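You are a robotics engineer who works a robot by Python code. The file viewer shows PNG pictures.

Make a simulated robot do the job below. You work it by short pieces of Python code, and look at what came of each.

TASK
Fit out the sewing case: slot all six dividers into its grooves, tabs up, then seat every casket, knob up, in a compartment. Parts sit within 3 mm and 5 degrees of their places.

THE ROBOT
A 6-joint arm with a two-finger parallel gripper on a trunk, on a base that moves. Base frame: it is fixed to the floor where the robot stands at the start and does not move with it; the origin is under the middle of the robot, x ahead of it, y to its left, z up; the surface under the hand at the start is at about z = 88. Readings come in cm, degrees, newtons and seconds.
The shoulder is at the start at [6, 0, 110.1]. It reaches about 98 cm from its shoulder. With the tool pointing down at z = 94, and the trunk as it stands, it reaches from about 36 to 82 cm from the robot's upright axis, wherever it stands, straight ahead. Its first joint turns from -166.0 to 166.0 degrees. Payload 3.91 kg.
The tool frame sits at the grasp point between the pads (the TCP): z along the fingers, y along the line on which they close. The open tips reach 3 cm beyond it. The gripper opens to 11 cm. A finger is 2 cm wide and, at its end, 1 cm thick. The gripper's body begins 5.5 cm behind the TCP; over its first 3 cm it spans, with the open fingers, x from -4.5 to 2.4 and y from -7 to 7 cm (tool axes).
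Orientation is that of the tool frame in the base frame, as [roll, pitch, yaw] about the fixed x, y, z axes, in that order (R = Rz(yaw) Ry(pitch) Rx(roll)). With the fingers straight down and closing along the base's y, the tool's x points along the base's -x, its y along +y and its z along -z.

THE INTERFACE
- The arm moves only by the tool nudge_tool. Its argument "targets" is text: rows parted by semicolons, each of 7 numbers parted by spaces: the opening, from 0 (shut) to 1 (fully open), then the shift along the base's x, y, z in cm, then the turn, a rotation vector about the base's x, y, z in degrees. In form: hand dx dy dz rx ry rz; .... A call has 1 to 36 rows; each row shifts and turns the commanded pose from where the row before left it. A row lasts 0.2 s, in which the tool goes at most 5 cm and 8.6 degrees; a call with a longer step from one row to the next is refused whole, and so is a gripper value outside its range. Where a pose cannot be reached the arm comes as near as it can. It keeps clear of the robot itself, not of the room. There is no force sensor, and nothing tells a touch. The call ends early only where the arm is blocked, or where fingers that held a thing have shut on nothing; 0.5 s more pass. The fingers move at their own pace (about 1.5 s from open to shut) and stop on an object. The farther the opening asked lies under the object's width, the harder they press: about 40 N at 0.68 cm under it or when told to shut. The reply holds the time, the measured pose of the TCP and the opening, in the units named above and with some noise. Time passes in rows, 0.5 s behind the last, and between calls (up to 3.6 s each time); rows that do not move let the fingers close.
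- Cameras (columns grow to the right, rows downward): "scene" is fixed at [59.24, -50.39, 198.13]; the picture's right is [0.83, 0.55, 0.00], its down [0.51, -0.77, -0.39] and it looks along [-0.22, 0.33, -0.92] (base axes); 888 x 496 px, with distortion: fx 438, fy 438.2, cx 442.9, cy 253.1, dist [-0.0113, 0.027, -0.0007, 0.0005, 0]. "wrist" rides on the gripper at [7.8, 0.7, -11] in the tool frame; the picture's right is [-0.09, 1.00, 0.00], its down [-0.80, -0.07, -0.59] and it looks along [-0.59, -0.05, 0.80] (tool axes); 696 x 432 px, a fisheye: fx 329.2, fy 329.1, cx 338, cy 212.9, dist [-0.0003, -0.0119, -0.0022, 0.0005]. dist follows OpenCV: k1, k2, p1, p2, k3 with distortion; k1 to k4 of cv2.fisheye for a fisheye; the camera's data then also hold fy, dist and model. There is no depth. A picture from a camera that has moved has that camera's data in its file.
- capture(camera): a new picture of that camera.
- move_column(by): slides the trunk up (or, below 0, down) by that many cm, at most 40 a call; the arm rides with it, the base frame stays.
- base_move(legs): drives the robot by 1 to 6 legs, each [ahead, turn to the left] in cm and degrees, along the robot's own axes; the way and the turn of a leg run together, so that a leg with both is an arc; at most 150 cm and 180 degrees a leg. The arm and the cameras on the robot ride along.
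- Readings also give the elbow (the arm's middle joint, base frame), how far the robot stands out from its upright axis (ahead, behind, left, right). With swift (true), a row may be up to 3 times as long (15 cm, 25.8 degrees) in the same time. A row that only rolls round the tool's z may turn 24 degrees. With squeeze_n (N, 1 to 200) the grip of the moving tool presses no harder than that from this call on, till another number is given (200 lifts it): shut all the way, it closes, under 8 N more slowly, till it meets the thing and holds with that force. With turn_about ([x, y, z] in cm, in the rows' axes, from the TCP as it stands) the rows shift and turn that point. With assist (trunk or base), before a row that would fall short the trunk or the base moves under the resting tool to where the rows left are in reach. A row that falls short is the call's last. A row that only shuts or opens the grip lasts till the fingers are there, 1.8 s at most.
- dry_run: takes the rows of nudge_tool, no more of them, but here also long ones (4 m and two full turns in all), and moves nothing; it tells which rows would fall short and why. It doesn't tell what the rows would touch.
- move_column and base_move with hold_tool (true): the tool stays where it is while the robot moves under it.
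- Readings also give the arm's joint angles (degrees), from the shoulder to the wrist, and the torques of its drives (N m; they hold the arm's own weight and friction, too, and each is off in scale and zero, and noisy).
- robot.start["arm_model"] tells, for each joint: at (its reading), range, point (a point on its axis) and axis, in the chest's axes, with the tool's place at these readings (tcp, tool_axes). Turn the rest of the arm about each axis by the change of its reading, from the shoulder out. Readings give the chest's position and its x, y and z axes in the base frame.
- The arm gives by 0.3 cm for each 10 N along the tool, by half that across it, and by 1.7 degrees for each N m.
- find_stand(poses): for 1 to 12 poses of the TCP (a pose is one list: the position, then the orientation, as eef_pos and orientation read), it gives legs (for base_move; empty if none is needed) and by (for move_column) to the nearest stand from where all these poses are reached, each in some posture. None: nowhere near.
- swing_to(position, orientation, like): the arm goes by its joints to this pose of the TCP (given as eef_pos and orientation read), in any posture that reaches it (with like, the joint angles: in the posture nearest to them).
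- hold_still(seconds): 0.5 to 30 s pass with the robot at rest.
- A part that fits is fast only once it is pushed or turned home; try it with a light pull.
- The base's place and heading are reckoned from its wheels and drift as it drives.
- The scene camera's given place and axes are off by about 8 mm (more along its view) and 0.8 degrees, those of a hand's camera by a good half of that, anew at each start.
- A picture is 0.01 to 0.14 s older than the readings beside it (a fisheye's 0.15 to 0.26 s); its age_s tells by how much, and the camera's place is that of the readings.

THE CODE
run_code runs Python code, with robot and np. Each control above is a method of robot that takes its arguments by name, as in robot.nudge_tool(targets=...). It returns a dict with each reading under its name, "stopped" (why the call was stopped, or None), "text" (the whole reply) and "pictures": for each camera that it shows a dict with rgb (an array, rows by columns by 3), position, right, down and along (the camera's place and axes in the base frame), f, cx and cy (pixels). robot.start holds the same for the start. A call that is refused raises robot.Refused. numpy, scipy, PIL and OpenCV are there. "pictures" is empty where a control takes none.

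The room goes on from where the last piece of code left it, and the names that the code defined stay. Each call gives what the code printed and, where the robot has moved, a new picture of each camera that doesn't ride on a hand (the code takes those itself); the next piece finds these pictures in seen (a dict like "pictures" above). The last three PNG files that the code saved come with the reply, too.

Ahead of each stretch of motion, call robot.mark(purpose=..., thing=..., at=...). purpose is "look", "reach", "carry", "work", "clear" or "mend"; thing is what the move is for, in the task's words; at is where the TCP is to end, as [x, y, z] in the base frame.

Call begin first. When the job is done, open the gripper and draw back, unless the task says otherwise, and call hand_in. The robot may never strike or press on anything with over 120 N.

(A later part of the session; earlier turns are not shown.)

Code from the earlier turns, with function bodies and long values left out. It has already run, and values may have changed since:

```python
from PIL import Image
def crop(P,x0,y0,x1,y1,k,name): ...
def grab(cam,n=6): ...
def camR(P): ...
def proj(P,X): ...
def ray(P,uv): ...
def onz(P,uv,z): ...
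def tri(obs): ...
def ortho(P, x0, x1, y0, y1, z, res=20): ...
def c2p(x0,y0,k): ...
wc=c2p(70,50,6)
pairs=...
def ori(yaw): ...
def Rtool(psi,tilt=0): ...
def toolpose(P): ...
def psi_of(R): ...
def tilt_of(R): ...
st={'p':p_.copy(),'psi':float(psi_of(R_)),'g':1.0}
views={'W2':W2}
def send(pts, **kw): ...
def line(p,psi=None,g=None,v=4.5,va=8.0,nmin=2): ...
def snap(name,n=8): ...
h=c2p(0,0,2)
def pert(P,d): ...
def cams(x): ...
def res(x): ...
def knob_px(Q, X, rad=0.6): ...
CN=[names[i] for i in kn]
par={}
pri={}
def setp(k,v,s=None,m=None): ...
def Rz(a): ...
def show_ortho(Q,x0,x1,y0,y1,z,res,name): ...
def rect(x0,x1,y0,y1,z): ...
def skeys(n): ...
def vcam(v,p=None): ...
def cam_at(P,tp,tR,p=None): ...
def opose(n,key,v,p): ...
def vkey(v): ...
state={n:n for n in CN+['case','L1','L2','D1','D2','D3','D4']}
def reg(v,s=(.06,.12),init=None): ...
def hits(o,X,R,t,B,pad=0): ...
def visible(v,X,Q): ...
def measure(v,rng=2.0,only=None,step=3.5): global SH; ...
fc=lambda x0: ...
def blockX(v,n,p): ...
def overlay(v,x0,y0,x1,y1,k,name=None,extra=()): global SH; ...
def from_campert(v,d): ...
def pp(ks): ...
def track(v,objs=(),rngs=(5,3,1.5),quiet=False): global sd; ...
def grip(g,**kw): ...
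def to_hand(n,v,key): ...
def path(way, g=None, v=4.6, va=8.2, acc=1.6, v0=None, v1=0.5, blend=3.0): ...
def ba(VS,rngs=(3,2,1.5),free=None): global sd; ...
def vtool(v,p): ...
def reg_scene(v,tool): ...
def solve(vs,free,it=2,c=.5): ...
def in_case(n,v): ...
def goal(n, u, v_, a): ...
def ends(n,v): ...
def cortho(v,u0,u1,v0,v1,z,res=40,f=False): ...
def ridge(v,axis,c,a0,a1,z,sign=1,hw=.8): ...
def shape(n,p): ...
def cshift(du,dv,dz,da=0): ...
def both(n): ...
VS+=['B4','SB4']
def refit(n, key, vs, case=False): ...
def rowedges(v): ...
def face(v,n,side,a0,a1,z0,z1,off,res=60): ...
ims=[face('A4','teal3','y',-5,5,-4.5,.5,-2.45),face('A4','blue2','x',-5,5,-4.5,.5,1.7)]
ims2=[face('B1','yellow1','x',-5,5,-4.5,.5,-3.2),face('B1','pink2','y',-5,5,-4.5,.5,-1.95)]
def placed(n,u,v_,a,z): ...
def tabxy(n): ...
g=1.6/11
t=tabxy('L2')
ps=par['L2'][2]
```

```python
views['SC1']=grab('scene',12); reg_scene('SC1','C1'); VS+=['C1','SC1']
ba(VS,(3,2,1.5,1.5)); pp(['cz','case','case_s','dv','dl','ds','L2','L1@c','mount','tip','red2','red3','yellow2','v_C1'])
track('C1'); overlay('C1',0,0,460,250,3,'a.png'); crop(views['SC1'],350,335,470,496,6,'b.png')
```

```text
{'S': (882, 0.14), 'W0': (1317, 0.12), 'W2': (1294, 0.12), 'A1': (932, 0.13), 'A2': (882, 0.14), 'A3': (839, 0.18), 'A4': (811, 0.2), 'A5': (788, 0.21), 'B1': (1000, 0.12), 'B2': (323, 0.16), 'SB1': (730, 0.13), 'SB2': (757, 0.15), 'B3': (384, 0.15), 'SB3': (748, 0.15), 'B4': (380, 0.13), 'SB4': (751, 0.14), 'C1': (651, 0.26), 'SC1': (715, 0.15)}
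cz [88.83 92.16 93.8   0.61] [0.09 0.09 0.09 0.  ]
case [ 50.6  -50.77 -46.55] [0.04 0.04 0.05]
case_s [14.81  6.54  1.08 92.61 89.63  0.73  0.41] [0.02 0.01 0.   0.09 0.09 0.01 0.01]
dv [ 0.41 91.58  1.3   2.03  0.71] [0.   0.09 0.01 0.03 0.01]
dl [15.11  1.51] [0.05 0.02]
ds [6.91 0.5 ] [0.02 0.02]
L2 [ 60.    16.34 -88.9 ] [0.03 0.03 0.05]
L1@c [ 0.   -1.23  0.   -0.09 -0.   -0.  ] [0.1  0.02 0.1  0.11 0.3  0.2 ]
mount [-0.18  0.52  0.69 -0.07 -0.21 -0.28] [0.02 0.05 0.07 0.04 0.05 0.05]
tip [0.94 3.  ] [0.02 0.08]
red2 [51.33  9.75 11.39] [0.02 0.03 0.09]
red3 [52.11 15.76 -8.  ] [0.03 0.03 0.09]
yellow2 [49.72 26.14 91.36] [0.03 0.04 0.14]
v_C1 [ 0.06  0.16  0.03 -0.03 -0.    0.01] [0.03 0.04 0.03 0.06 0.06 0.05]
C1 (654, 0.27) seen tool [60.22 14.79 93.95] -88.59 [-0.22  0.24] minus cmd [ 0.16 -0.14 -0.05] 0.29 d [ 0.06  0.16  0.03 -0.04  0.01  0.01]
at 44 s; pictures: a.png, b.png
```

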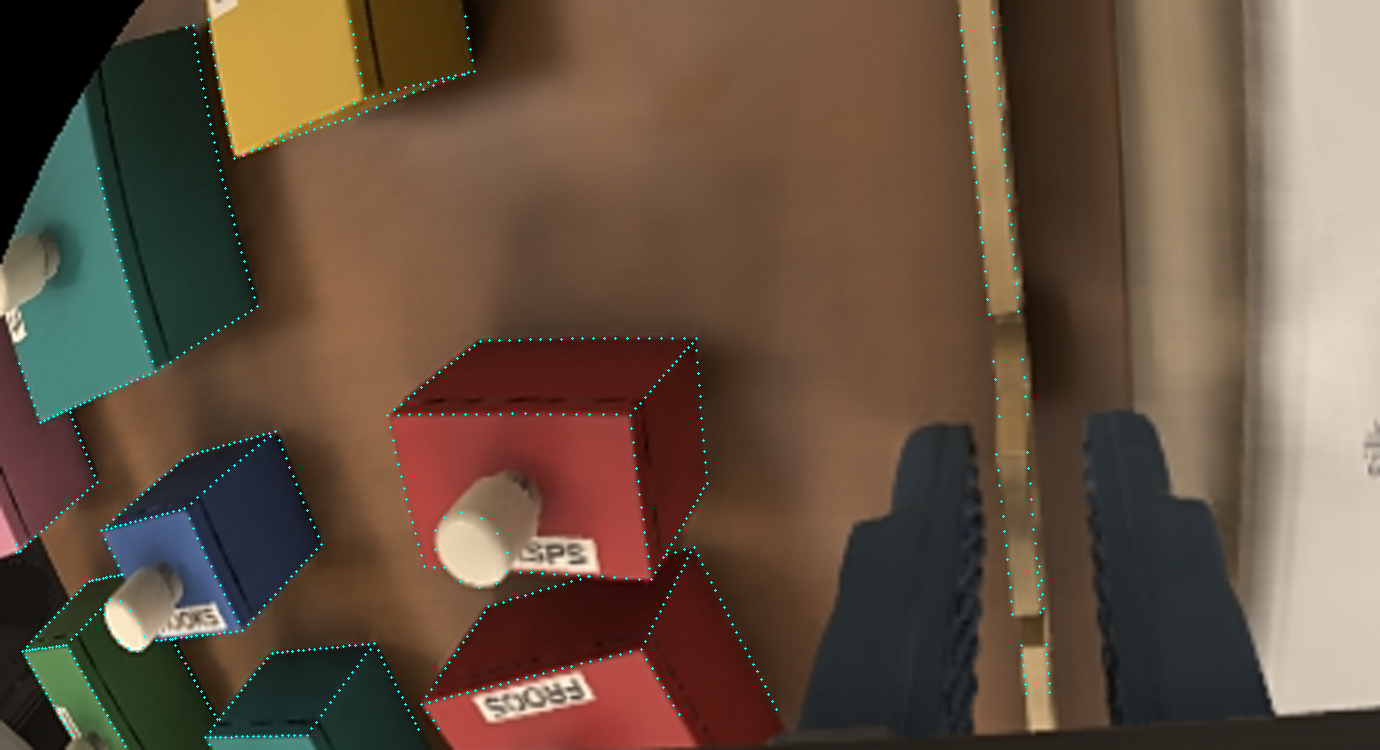

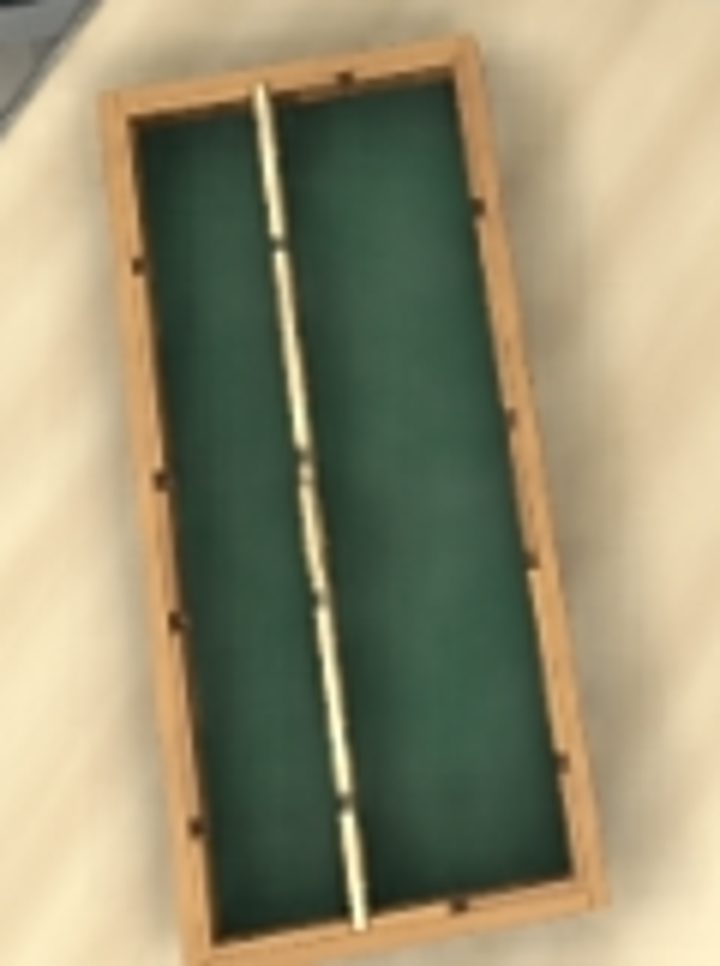

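```python
HD=2.95
def ends(n,v):
    R,t=in_case(n,v); L=par['dl' if n[0]=='L' else 'ds'][0]
    print(n,'bottom ends in case:',(R@[-L,0,-HD]+t).round(2),(R@[L,0,-HD]+t).round(2),'top centre',t.round(2))
p=st['p']+[-.19,0,0]
r=send([(st['g'],*p,st['psi']-.3),(0,*p,st['psi']-.3)])
snap('C2'); setp('L2_b',par['L2'],[.3,.3,2]); state['L2']='L2_b'; track('C2',['L2_b']); pp(['L2_b'])
to_hand('L2','C2','L2@h'); pri['L2@h'][1][:]=[.1,.1,.04,1,1,.3]; print(par['L2@h'].round(2))
gp,gpsi=goal('L2',0,2.25,0); zh=par['case_s'][3]+HD-par['L2@h'][2]; print(gp,gpsi,zh)
robot.mark(purpose='carry',thing='long divider',at=[gp[0],gp[1],zh-HD])
r=send(path([(p[0],p[1],103.5,st['psi']),(gp[0],gp[1]+.1,103.5,gpsi-.1),(gp[0],gp[1]+.1,zh+.2+.55,gpsi-.1)],v0=.8,v1=.25,blend=2.5))
both('C3'); VS+=['C3','SC3']; ba(['C3','SC3'],(3,2,1.5),['L2@h','v_C3']); pp(['L2@h']); ends('L2','C3')
print('divider near/far',ridge('SC3','v',2.25,-13.6,-11,3.5),ridge('SC3','v',2.25,12,13.8,3.5))
for v in('C2','C3'): print([(float(a),b) for a,b in rowedges(v)])
overlay('C3',130,0,590,250,3,'a.png'); overlay('SC3',350,335,470,496,7,'b.png');
```

```text
t=44.8 n=2 cmd [59.87 14.93 94.  ] -89.18 | eef [60.08, 14.81, 93.83] [-179.8, -0.3, 90.9] | cam [60.04 14.77 93.72] -89.13 [-0.05  0.37] | w 0.33 stop None tq [-0.05, -27.55, -0.38, -6.93, 0.0, 0.07, 0.03]
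C2 (607, 0.22) seen tool [60.02 14.78 93.83] -89.06 [-0.16  0.26] minus cmd [ 0.15 -0.15 -0.16] 0.12 d [-0.02  0.01  0.11 -0.11  0.11  0.07]
L2_b [ 60.    16.32 -89.14] [0.01 0.01 0.08]
[-1.53  0.01 -2.26 -0.08  0.15 -0.26]
[ 53.27760183 -50.33478298   0.        ] -46.47165821788547 97.82248595808765
t=49.3 n=21 cmd [ 53.28 -50.23  98.57] -46.57 | eef [53.33, -50.34, 98.37] [179.9, -0.1, 133.5] | cam [ 53.25 -50.26  98.35] -46.5 [-0.09  0.11] | w 0.32 stop None tq [0.18, -25.68, -0.25, -6.38, 0.11, -0.09, -0.03]
C3 (483, 0.14) seen tool [ 53.27 -50.29  98.39] -46.4 [-0.19 -0.09] minus cmd [-0.01 -0.06 -0.18] 0.17 d [ 0.01 -0.04  0.04 -0.2   0.09  0.1 ]
{'C3': (482, 0.15), 'SC3': (683, 0.14)}
L2@h [-1.53  0.01 -2.24 -0.19 -0.19 -0.22] [0.02 0.   0.04 0.07 0.74 0.29]
L2 bottom ends in case: [-15.15   2.25   0.55] [15.08  2.23  0.64] top centre [-0.04  2.26  3.55]
divider near/far (2.242, 0.3) (2.254, 0.48)
[(104.28, -27), (107.93, -14), (115.93, 6), (120.07, 14), (152.78, -32), (157.16, -3), (161.78, -3), (192.69, 12), (200.88, 6), (206.16, -29), (216.72, 43)]
[(104.62, -45), (113.27, 10), (120.16, 11), (150.3, 3), (152.74, -38), (197.02, 4), (206.05, -16), (216.71, 40), (220.04, -6)]
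at 49 s; pictures: scene, a.png, b.png
```

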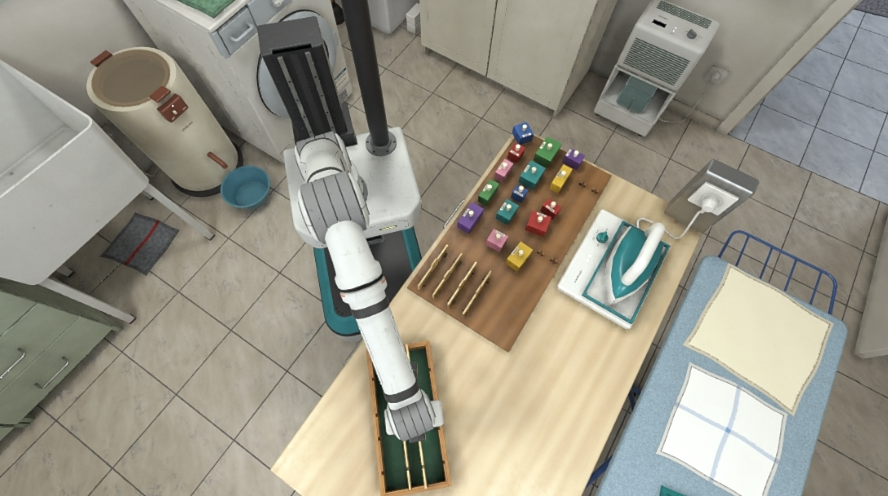

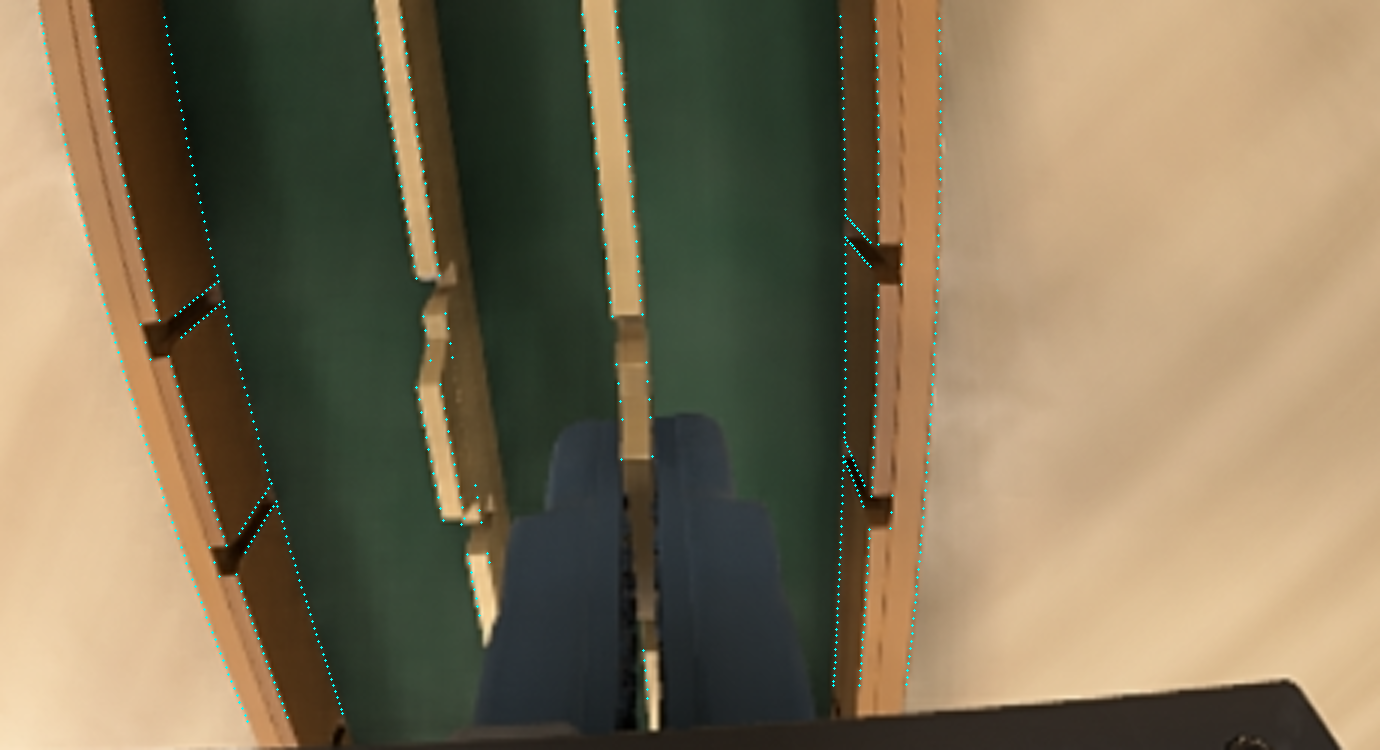

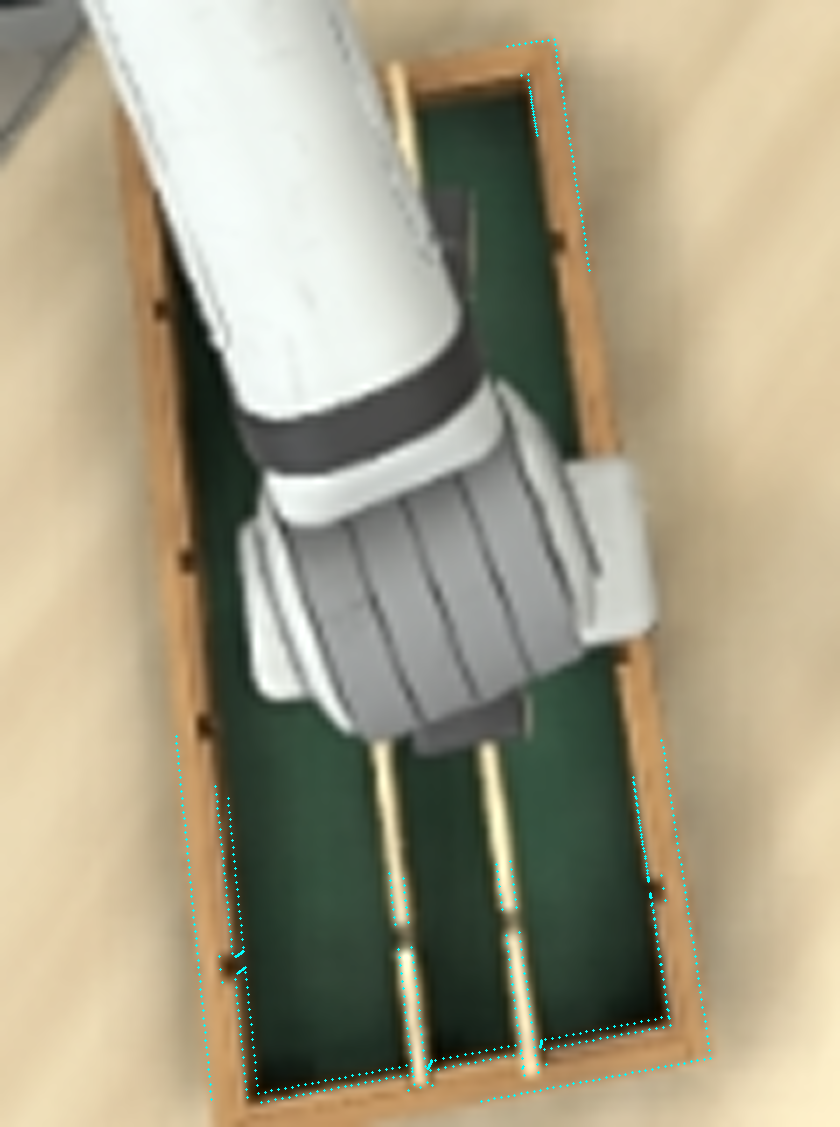

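```python
r=send([(0,*cshift(.05,0,-z)) for z in(.25,.5,.75,1.0,1.3)])
snap('C4'); track('C4'); ends('L2','C4'); print([(float(a),b) for a,b in rowedges('C4')])
```

```text
t=50.6 n=5 cmd [ 53.31 -50.27  97.27] -46.57 | eef [53.35, -50.3, 97.14] [-179.9, 0.6, 133.4] | cam [ 53.2  -50.35  97.24] -46.63 [ 0.26 -0.34] | w 0.27 stop None tq [-0.66, -23.54, -0.3, -6.67, 0.02, -0.52, 0.0]
C4 (479, 0.16) seen tool [ 53.28 -50.4   97.37] -46.48 [ 0.2  -0.45] minus cmd [-0.03 -0.13  0.1 ] 0.09 d [ 0.07 -0.04  0.13 -0.11  0.05  0.15]
L2 bottom ends in case: [-15.02   2.21  -0.62] [15.21  2.15 -0.26] top centre [0.06 2.2  2.51]
[(104.67, -47), (107.91, 3), (113.14, 12), (120.12, 11), (150.44, 4), (152.76, -38), (196.77, 4), (205.95, -18), (207.9, 9), (210.9, 3), (216.79, 34), (219.86, -4)]
at 51 s; pictures: scene
```

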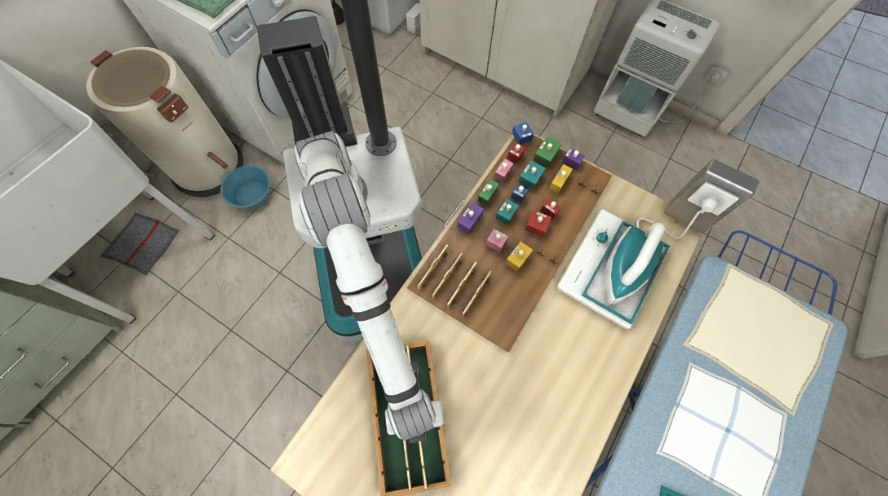

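```python
r=send([(0,*cshift(-.1,.06,z,.05)) for z in(0.05,-.1,-.4)])
snap('C5'); track('C5'); ends('L2','C5'); print([(float(a),b) for a,b in rowedges('C5')])
```

```text
t=51.5 n=3 cmd [ 53.29 -50.16  96.87] -46.52 | eef [53.41, -50.24, 96.73] [-180.0, -0.2, 133.4] | cam [ 53.28 -50.14  96.64] -46.43 [-0.09  0.05] | w 0.31 stop None tq [-0.83, -25.93, -0.41, -6.44, 0.1, -0.04, 0.07]
C5 (486, 0.16) seen tool [ 53.33 -50.28  96.82] -46.41 [-0.19 -0.15] minus cmd [ 0.04 -0.13 -0.05] 0.12 d [ 0.05 -0.14  0.18 -0.21  0.1   0.02]
L2 bottom ends in case: [-15.11   2.3   -1.04] [15.12  2.28 -0.93] top centre [-0.    2.31  1.97]
[(104.61, -44), (112.65, 14), (120.34, 10), (152.08, -19), (158.6, -3), (160.6, -3), (196.79, 4), (200.63, 4), (205.84, -18), (207.95, 9), (217.61, 33), (222.16, 3)]
at 52 s; pictures: scene
```

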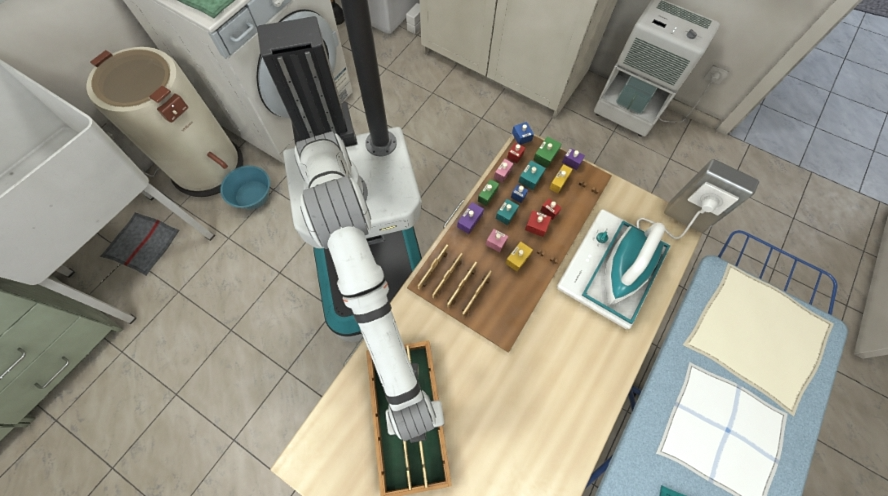

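```python
r=send([(0,*cshift(-.02,-.04,-z)) for z in(.5,1.05,1.55,1.95,2.2,2.35)])
both('C6'); print([(float(a),b) for a,b in rowedges('C6')]); refit('L2','L2@h6',['C6','SC6'],True); ends('L2','C6')
```

```text
t=52.9 n=6 cmd [ 53.24 -50.17  94.52] -46.52 | eef [53.45, -50.31, 94.83] [180.0, -0.5, 133.5] | cam [ 53.29 -50.24  94.83] -46.52 [-0.26  0.4 ] | w 0.31 stop None tq [-0.32, -19.84, -0.38, -4.01, 0.04, -0.54, 0.01]
C6 (493, 0.17) seen tool [ 53.32 -50.31  94.79] -46.4 [-0.43  0.22] minus cmd [ 0.08 -0.14  0.27] 0.12 d [ 0.04 -0.06 -0.03 -0.18  0.17  0.12]
[(104.6, -47), (107.59, -7), (113.4, 11), (120.39, 13), (152.77, -37), (197.13, 5), (206.11, -30), (210.38, 4), (216.84, 42), (219.51, -4), (222.61, 3)]
{'C6': (493, 0.17), 'SC6': (686, 0.14)}
L2@h6 [-1.56  0.01 -2.17 -0.17 -0.4   0.18] [0.03 0.   0.06 0.07 0.69 0.78]
case_C6 [ 50.59 -50.74 -46.58] [0.02 0.02 0.07]
L2 bottom ends in case: [-15.18   2.27  -2.76] [15.04  2.26 -3.09] top centre [-0.04  2.3   0.02]
at 53 s; pictures: scene
```

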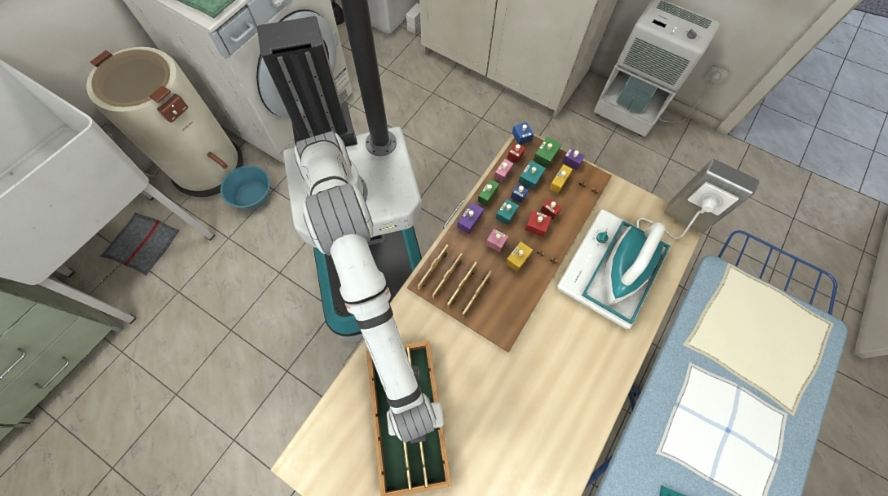

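```python
state['case']='case'
def release(n,u,v_,a,z,thing,w=1.6,up=.35):
    robot.mark(purpose='clear',thing=thing,at=[float(st['p'][0]),float(st['p'][1]),100.5])
    p=cshift(0,0,up); send([(w/11,*p),(w/11,*p)]); placed(n,u,v_,a,z)
def reach_div(n,ps,vn):
    t=tabxy(n); robot.mark(purpose='reach',thing='short divider',at=[t[0],t[1],93.9])
    send(path([(st['p'][0],st['p'][1],100.5,st['psi']),(t[0],t[1],100.5,ps),(t[0],t[1],93.95,ps)],v0=1.2,blend=2.5))
    both(vn); overlay(vn,130,0,660,250,2,'a.png')
    ba([vn],(2,1.5),['v_'+vn]); tp,tR=vtool(vn,par); print('tab - tool',(t-tp)[:2].round(2),round(ps-psi_of(tR),2))
release('L2',0,2.25,0,0,'long divider')
print(par['D4'])
reach_div('D4',par['D4'][2]-180,'E1')
```

```text
t=53.8 n=2 cmd [ 53.24 -50.17  94.87] -46.52 | eef [53.55, -50.27, 94.75] [180.0, -0.5, 133.5] | cam [ 53.41 -50.27  94.73] -46.34 [-0.25  0.38] | w 1.62 stop None tq [-0.08, -26.28, -0.41, -6.05, 0.01, -0.03, -0.02]
[ 48.14924676 -16.6815626   91.15573512]
t=56.8 n=13 cmd [ 48.14 -16.18  93.95] -88.84 | eef [48.12, -15.92, 93.72] [-179.9, -0.2, 91.2] | cam [ 48.22 -16.21  93.81] -88.75 [0.14 0.3 ] | w 1.62 stop None tq [-0.18, -19.54, -0.26, -4.44, 0.07, -0.12, -0.01]
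E1 (413, 0.13) seen tool [ 48.19 -16.06  93.74] -88.7 [-0.1  0.2] minus cmd [ 0.05  0.12 -0.21] 0.15 d [-0.03  0.15 -0.07 -0.1   0.24  0.05]
{'E1': (412, 0.13)}
tab - tool [-0.05 -0.12] -0.14
at 57 s; pictures: scene, a.png
```

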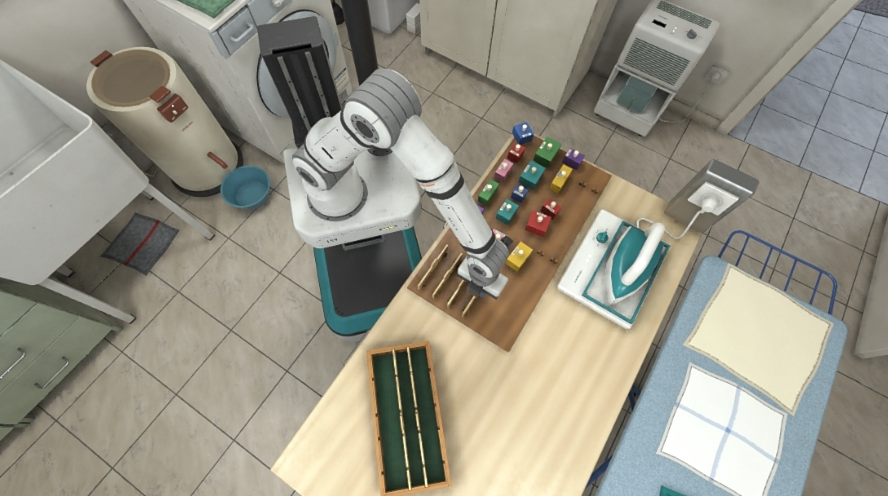

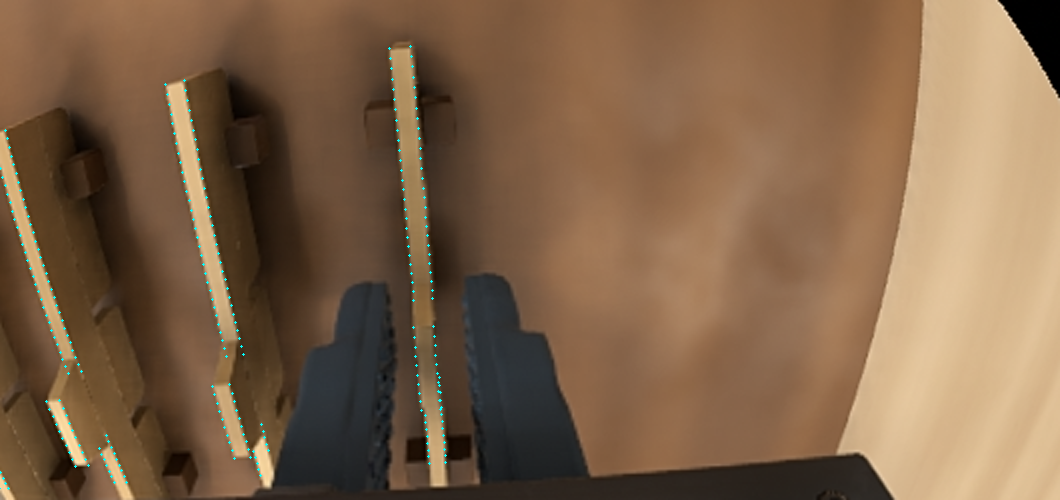

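```python
VS+=['E1','SE1']; ba(VS,(2,1.5)); pp(['case','case_s','ds','dv','D4','D3','D2','D1','L1@c','L2@c','mount'])
def near(a,ref): return (a-ref+180)%360-180+ref
def carry_div(n,u,psi_ref,vn,corr=(0,0,0)):
    p=st['p']+[corr[0],corr[1],0]; ps=st['psi']+corr[2]
    send(([(st['g'],*p,ps)] if any(corr) else [])+[(0,*p,ps)])
    snap(vn+'g'); setp(n+'_b',par[n],[.3,.3,2]); state[n]=n+'_b'; track(vn+'g',[n+'_b'])
    to_hand(n,vn+'g',n+'@h'); pri[n+'@h'][1][:]=[.1,.1,.04,1,1,.3]; print(par[n+'@h'].round(2))
    gp,gpsi=goal(n,u,0,90); gpsi=near(gpsi,psi_ref); zh=par['case_s'][3]+HD-par[n+'@h'][2]; print(gp,gpsi,zh)
    robot.mark(purpose='carry',thing='short divider',at=[gp[0],gp[1],zh-HD])
    x,y=gp[0]-.03,gp[1]+.1
    send(path([(p[0],p[1],102.5,ps),(x,y,102.5,gpsi-.1),(x,y,zh+.2+.45,gpsi-.1)],v0=.8,v1=.25,blend=2.2))
    snap(vn); track(vn); ba([vn],(3,2,1.5),[n+'@h','v_'+vn]); pp([n+'@h']); ends(n,vn); overlay(vn,130,0,590,250,3,'a.png')
carry_div('D4',11,-136,'E2')
```

```text
{'S': (880, 0.14), 'W0': (1316, 0.12), 'W2': (1293, 0.12), 'A1': (933, 0.12), 'A2': (883, 0.14), 'A3': (840, 0.18), 'A4': (812, 0.2), 'A5': (787, 0.2), 'B1': (999, 0.13), 'B2': (323, 0.16), 'SB1': (727, 0.13), 'SB2': (758, 0.15), 'B3': (384, 0.15), 'SB3': (747, 0.15), 'B4': (380, 0.14), 'SB4': (752, 0.15), 'C1': (651, 0.25), 'SC1': (715, 0.15), 'C3': (482, 0.13), 'SC3': (683, 0.15), 'E1': (416, 0.12), 'SE1': (783, 0.14)}
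case [ 50.6  -50.76 -46.55] [0.03 0.03 0.04]
case_s [14.81  6.54  1.08 92.56 89.57  0.73  0.41] [0.01 0.01 0.   0.06 0.07 0.01 0.01]
ds [6.89 0.51] [0.01 0.01]
dv [ 0.41 91.54  1.29  2.    0.71] [0.   0.06 0.01 0.02 0.01]
D4 [ 48.15 -16.71  91.1 ] [0.02 0.03 0.06]
D3 [ 43.65 -16.8  -88.88] [0.02 0.03 0.06]
D2 [ 39.16 -16.89 -88.9 ] [0.02 0.03 0.07]
D1 [ 34.67 -16.98  91.11] [0.02 0.03 0.08]
L1@c [-0.01 -1.24  0.03 -0.11  0.08 -0.04] [0.03 0.01 0.05 0.06 0.24 0.18]
L2@c [-0.    2.3   0.    0.03 -0.   -0.  ] [0.1  0.02 0.1  0.11 0.3  0.2 ]
mount [-0.18  0.47  0.73 -0.1  -0.22 -0.3 ] [0.02 0.04 0.05 0.04 0.04 0.05]
t=57.6 n=1 cmd [ 48.14 -16.18  93.95] -88.84 | eef [48.13, -15.93, 93.7] [-179.9, -0.2, 91.2] | cam [ 48.23 -16.22  93.79] -88.74 [0.14 0.31] | w 0.32 stop None tq [-0.1, -19.3, -0.46, -4.71, 0.05, 0.02, -0.02]
E2g (379, 0.1) seen tool [ 48.16 -16.05  93.73] -88.74 [0.12 0.32] minus cmd [ 0.02  0.13 -0.22] 0.11 d [-0.06  0.18 -0.06  0.01  0.02  0.01]
[  0.69  -0.    -2.18 179.72  -0.13  -0.32]
[ 58.6619469  -58.27421087   0.        ] -136.2688385009572 97.69530599461703
t=61.3 n=16 cmd [ 58.63 -58.17  98.35] -136.37 | eef [58.69, -58.43, 98.27] [-180.0, -0.3, 43.6] | cam [ 58.55 -58.41  98.31] -136.36 [0.16 0.03] | w 0.3 stop None tq [-0.12, -29.97, -0.32, -7.04, 0.07, 0.08, -0.04]
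E2 (891, 0.19) seen tool [ 58.53 -58.37  98.16] -136.36 [0.03 0.14] minus cmd [-0.1  -0.19 -0.19] 0.01 d [-0.03  0.04 -0.15  0.11  0.13 -0.01]
{'E2': (890, 0.19)}
D4@h [  0.69   0.    -2.17 179.66  -0.2   -0.2 ] [0.02 0.01 0.03 0.1  1.   0.29]
D4 bottom ends in case: [10.94 -7.05  0.49] [10.98  6.73  0.47] top centre [10.97 -0.15  3.43]
at 61 s; pictures: scene, a.png
```

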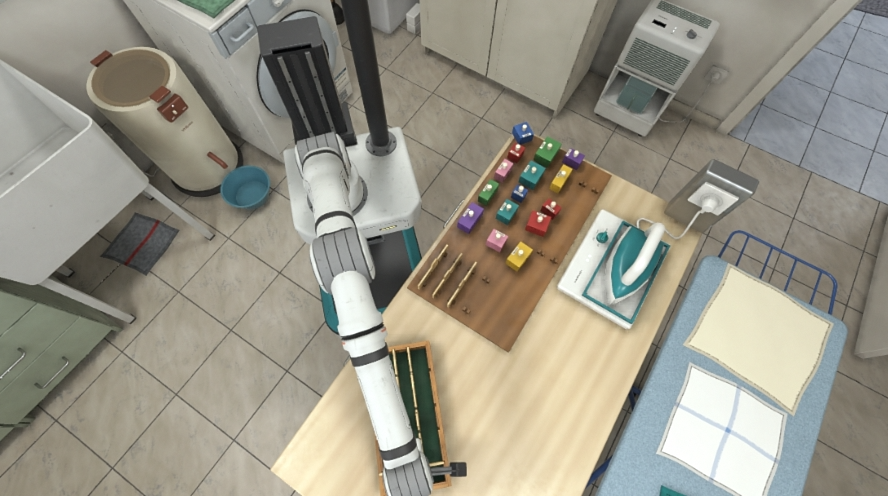

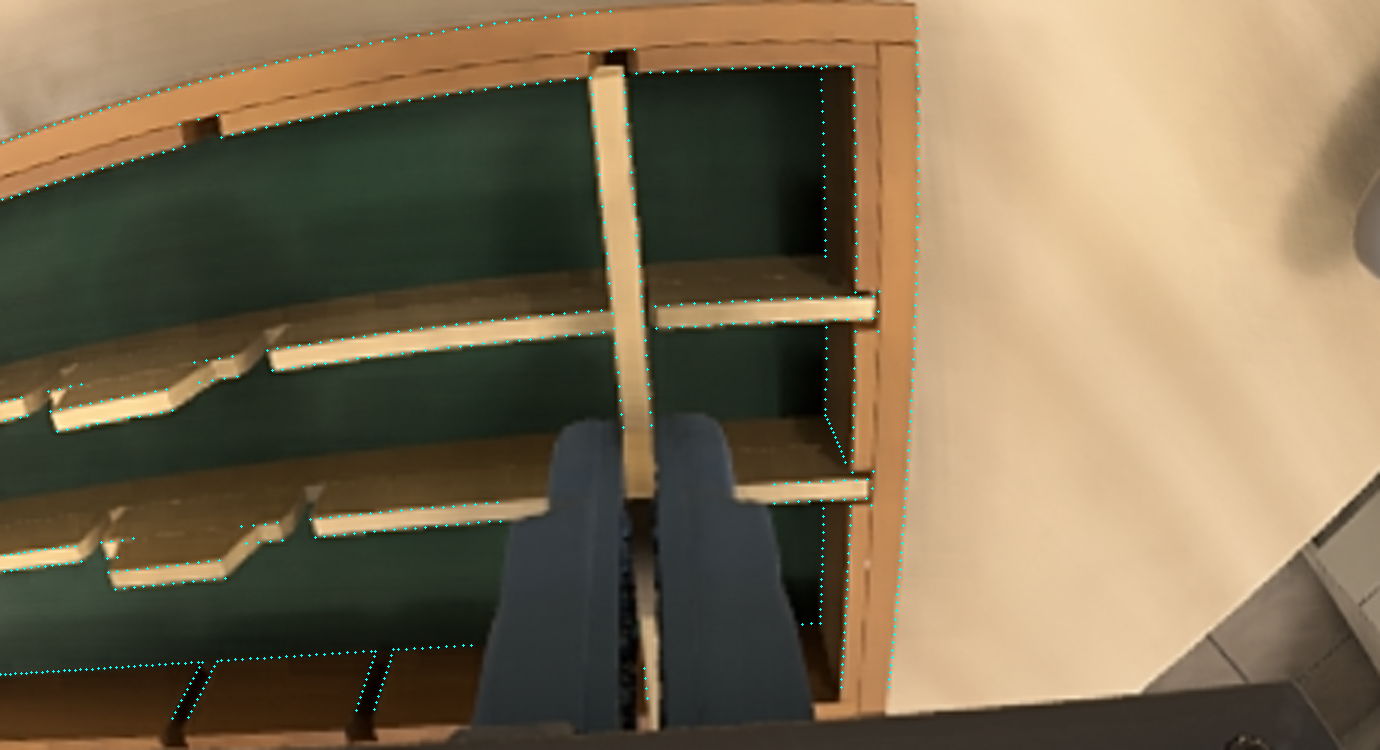

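```python
VS+=['E2g','E2']; import io,contextlib
def qba(*a,**k):
    with contextlib.redirect_stdout(io.StringIO()): ba(*a,**k)
qba(VS,(2,1.5)); pp(['case','case_s','ds','gv','gu','L1@c','L2@c','D4@h','mount']); ends('D4','E2')
def err(n,v,u,v_,a,H):
    R,t=in_case(n,v); b=R@[0,0,-H]+t; ya=np.degrees(np.arctan2(R[1,0],R[0,0]))
    return u-b[0],v_-b[1],(a-ya+90)%180-90,b[2]
du,dv,da,z=err('D4','E2',11,0,90,HD); print(du,dv,da,z)
r=send([(0,*cshift(du,dv,-d,da)) for d in(.1,.25,.45,.7,.95,1.2)])
snap('E3'); track('E3'); ends('D4','E3'); overlay('E3',130,0,590,250,3,'a.png');
```

```text
case [ 50.61 -50.79 -46.54] [0.03 0.03 0.04]
case_s [14.81  6.54  1.07 92.53 89.54  0.73  0.41] [0.01 0.01 0.   0.05 0.05 0.01 0.  ]
ds [6.89 0.51] [0.01 0.01]
gv [-1.29  2.24] [0.02 0.02]
gu [-8.99 -1.01  3.98 10.98] [0.01 0.01 0.01 0.02]
L1@c [ 0.   -1.24  0.04 -0.14  0.06 -0.07] [0.01 0.01 0.02 0.05 0.21 0.1 ]
L2@c [ 0.02  2.29  0.05  0.01  0.09 -0.07] [0.02 0.01 0.03 0.04 0.23 0.12]
D4@h [  0.68  -0.    -2.16 179.66  -0.2   -0.21] [0.02 0.01 0.04 0.11 1.   0.29]
mount [-0.19  0.44  0.76 -0.1  -0.22 -0.32] [0.02 0.03 0.04 0.04 0.04 0.04]
D4 bottom ends in case: [10.93 -7.05  0.57] [10.97  6.73  0.56] top centre [10.96 -0.16  3.51]
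0.04934944343040293 0.16032459801981974 0.17014492673452253 0.5641545939295263
t=62.8 n=6 cmd [ 58.78 -58.1   97.15] -136.2 | eef [58.86, -58.25, 96.93] [-179.9, -0.2, 43.6] | cam [ 58.76 -58.13  96.92] -136.34 [-0.04  0.14] | w 0.3 stop None tq [-1.94, -29.31, -0.28, -7.43, 0.43, -0.2, 0.05]
E3 (872, 0.15) seen tool [ 58.76 -58.3   97.1 ] -136.42 [-0.03  0.22] minus cmd [-0.03 -0.2  -0.04] -0.22 d [-0.   -0.17  0.18  0.08 -0.01 -0.08]
D4 bottom ends in case: [11.01 -6.82 -0.53] [11.06  6.95 -0.55] top centre [11.05  0.07  2.41]
at 63 s; pictures: scene, a.png
```

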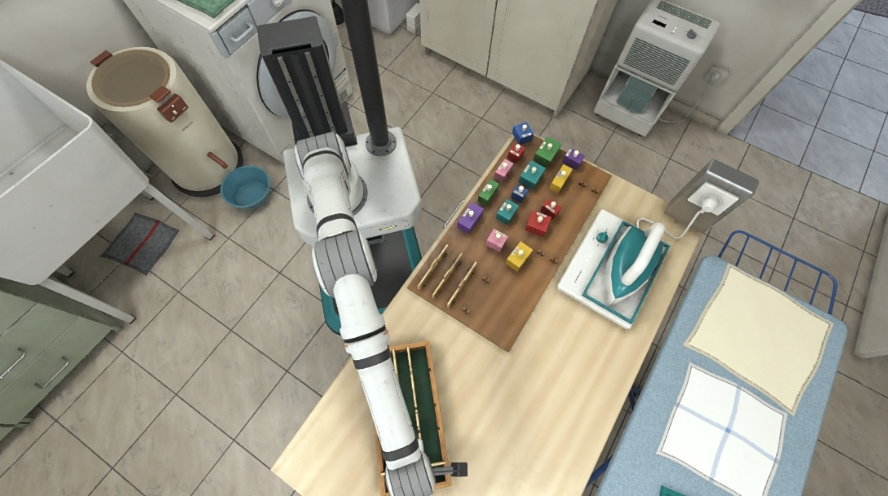

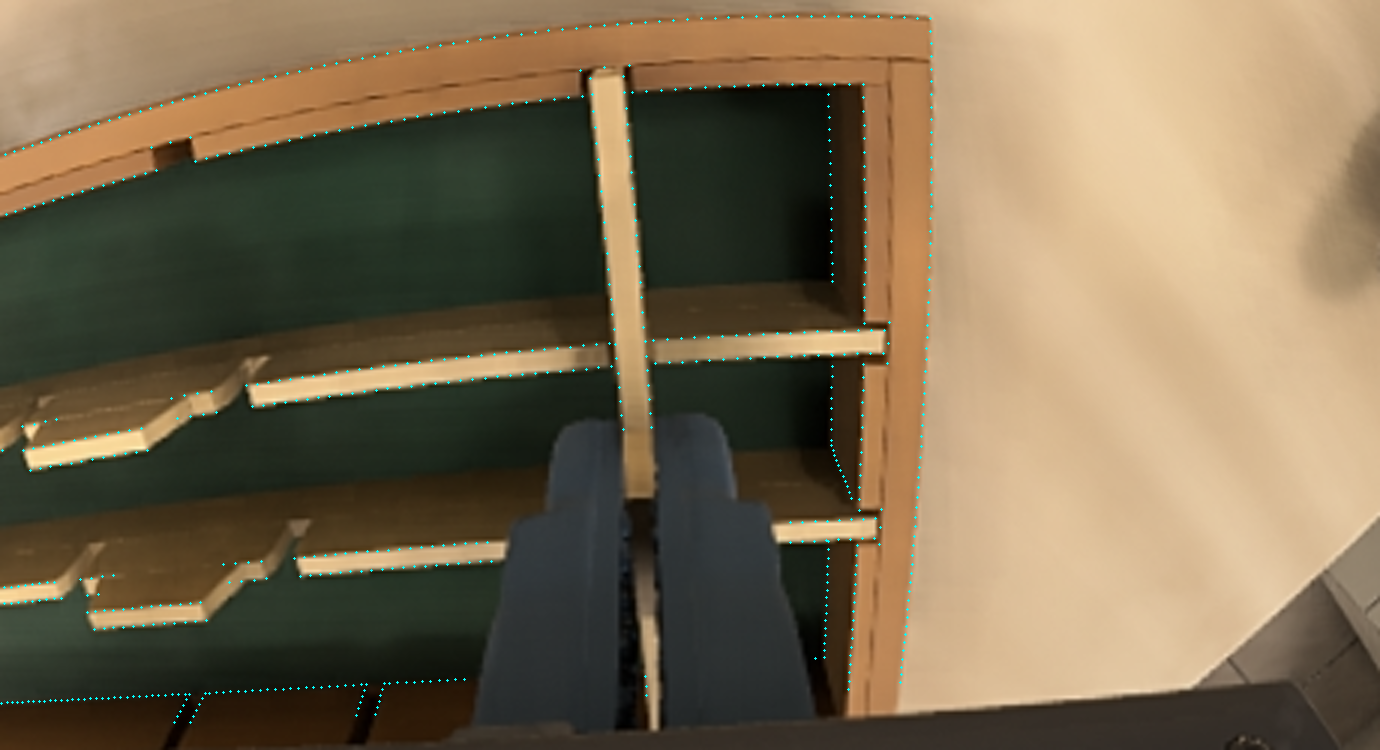

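```python
r=send([(0,*cshift(-.05,-.07,-d,0.05)) for d in(.3,.75,1.2,1.7,2.2,2.55,2.72)])
snap('E4'); track('E4'); ends('D4','E4'); overlay('E4',130,0,590,250,3,'a.png');
```

```text
t=64.4 n=7 cmd [ 58.7  -58.11  94.43] -136.15 | eef [58.86, -58.16, 94.69] [179.9, -0.3, 43.7] | cam [ 58.8  -58.17  94.73] -136.29 [0.2  0.21] | w 0.3 stop None tq [-2.29, -22.24, -0.43, -4.49, 0.79, -0.73, -0.04]
E4 (781, 0.17) seen tool [ 58.73 -58.27  94.82] -136.45 [ 0.09 -0.08] minus cmd [ 0.03 -0.15  0.39] -0.3 d [-0.07 -0.1   0.09 -0.29  0.11 -0.16]
D4 bottom ends in case: [10.98 -6.83 -2.8 ] [11.04  6.94 -2.85] top centre [11.02  0.07  0.13]
at 64 s; pictures: scene, a.png
```

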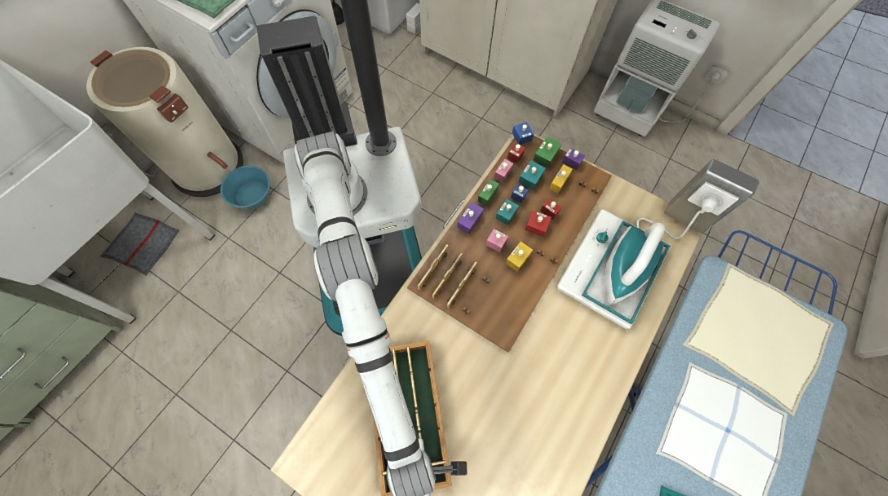

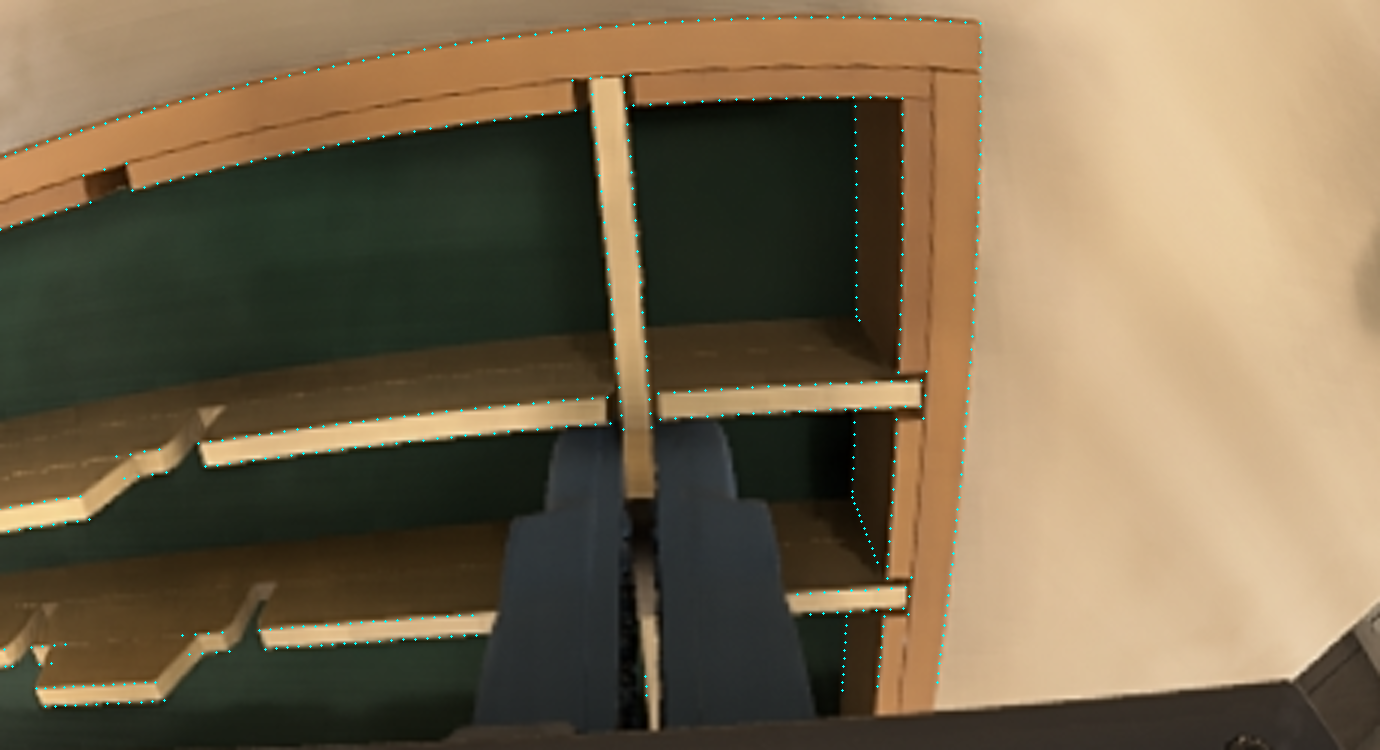

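```python
release('D4',11,0,90,0.04,'short divider',up=.5)
reach_div('D1',par['D1'][2]-180,'F1')
```

```text
t=65.3 n=2 cmd [ 58.7  -58.11  94.93] -136.15 | eef [58.77, -58.1, 94.61] [179.9, -0.3, 43.7] | cam [ 58.89 -58.11  94.71] -136.22 [0.12 0.01] | w 1.6 stop None tq [0.0, -29.69, -0.35, -7.21, 0.01, 0.0, 0.01]
t=69.0 n=16 cmd [ 34.66 -16.52  93.95] -88.85 | eef [34.82, -16.74, 93.52] [-180.0, -0.3, 91.0] | cam [ 34.78 -16.68  93.54] -88.98 [0.13 0.34] | w 1.6 stop None tq [-0.73, -13.5, -0.31, -3.32, 0.11, -0.09, 0.05]
F1 (342, 0.19) seen tool [ 34.8  -16.62  93.49] -88.94 [0.02 0.34] minus cmd [ 0.13 -0.09 -0.46] -0.09 d [ 0.01  0.06 -0.06 -0.    0.1   0.03]
{'F1': (342, 0.18)}
tab - tool [-0.13  0.09] 0.09
at 69 s; pictures: scene, a.png
```

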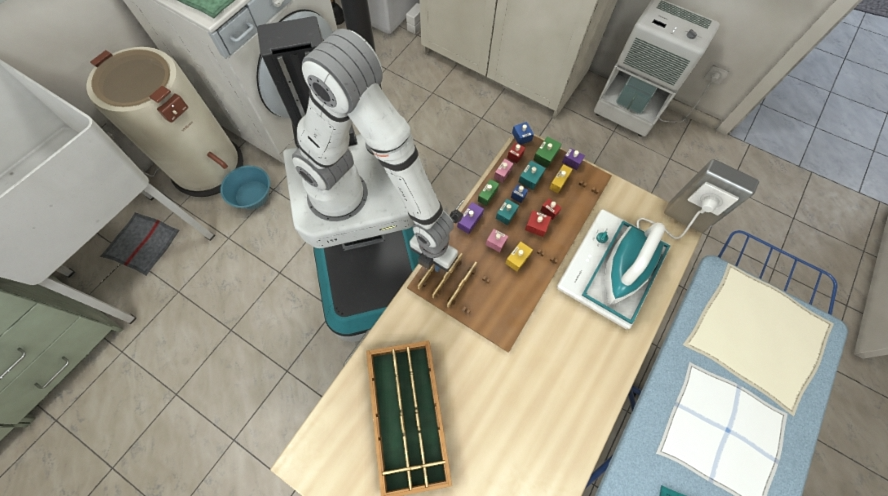

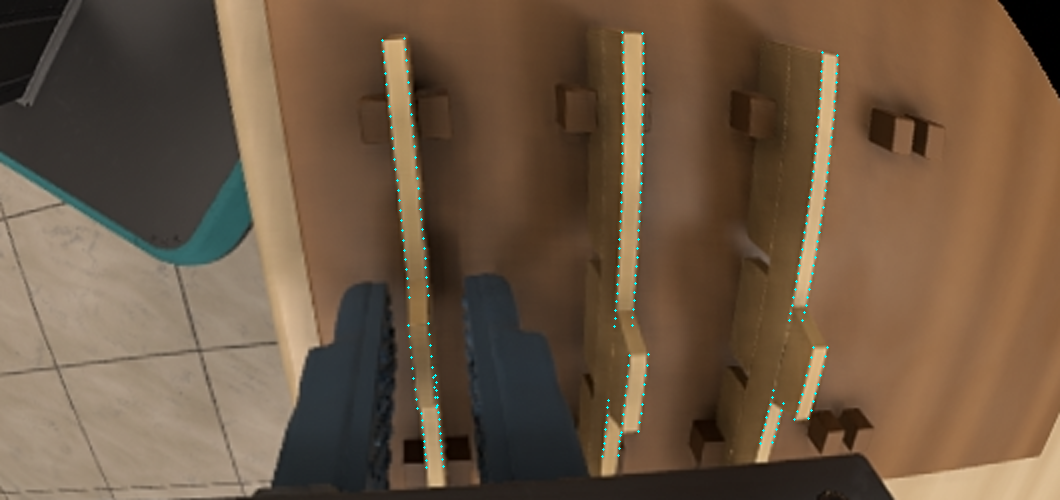

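```python
VS+=['F1','SF1']
carry_div('D1',3.99,-136,'F2',corr=(-.12,0,0))
print(err('D1','F2',3.98,0,90,HD))
```

```text
t=69.9 n=2 cmd [ 34.54 -16.52  93.95] -88.85 | eef [34.62, -16.58, 93.58] [-180.0, -0.3, 90.9] | cam [ 34.51 -16.67  93.67] -89.0 [0.01 0.34] | w 0.3 stop None tq [-0.09, -13.18, -0.36, -3.29, 0.13, -0.02, -0.05]
F2g (305, 0.16) seen tool [ 34.63 -16.63  93.6 ] -89.0 [-0.03  0.33] minus cmd [ 0.09 -0.11 -0.35] -0.14 d [ 0.12  0.03 -0.07 -0.    0.05  0.  ]
[  0.41  -0.    -2.1  179.87   0.03  -0.34]
[ 53.65477866 -53.40178238   0.        ] -136.40390475040124 97.58139156083857
t=73.2 n=15 cmd [ 53.62 -53.3   98.23] -136.5 | eef [53.6, -53.43, 98.05] [-179.8, -0.2, 43.7] | cam [ 53.75 -53.38  98.07] -136.41 [0.06 0.21] | w 0.3 stop None tq [-0.58, -26.83, -0.43, -6.49, -0.06, -0.1, 0.03]
F2 (664, 0.16) seen tool [ 53.78 -53.18  98.21] -136.5 [0.11 0.05] minus cmd [ 0.15  0.12 -0.02] -0.0 d [ 0.03  0.2   0.14 -0.15 -0.05 -0.1 ]
{'F2': (658, 0.16)}
D1@h [  0.39  -0.    -2.08 179.69  -0.08  -0.24] [0.02 0.01 0.04 0.1  1.   0.29]
D1 bottom ends in case: [ 3.88 -6.62  0.67] [3.95 7.15 0.64] top centre [3.91 0.27 3.6 ]
(np.float64(0.06887496031481799), np.float64(-0.26277097692925383), np.float64(0.28253843693343583), np.float64(0.6509375647377951))
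at 73 s; pictures: scene, a.png
```

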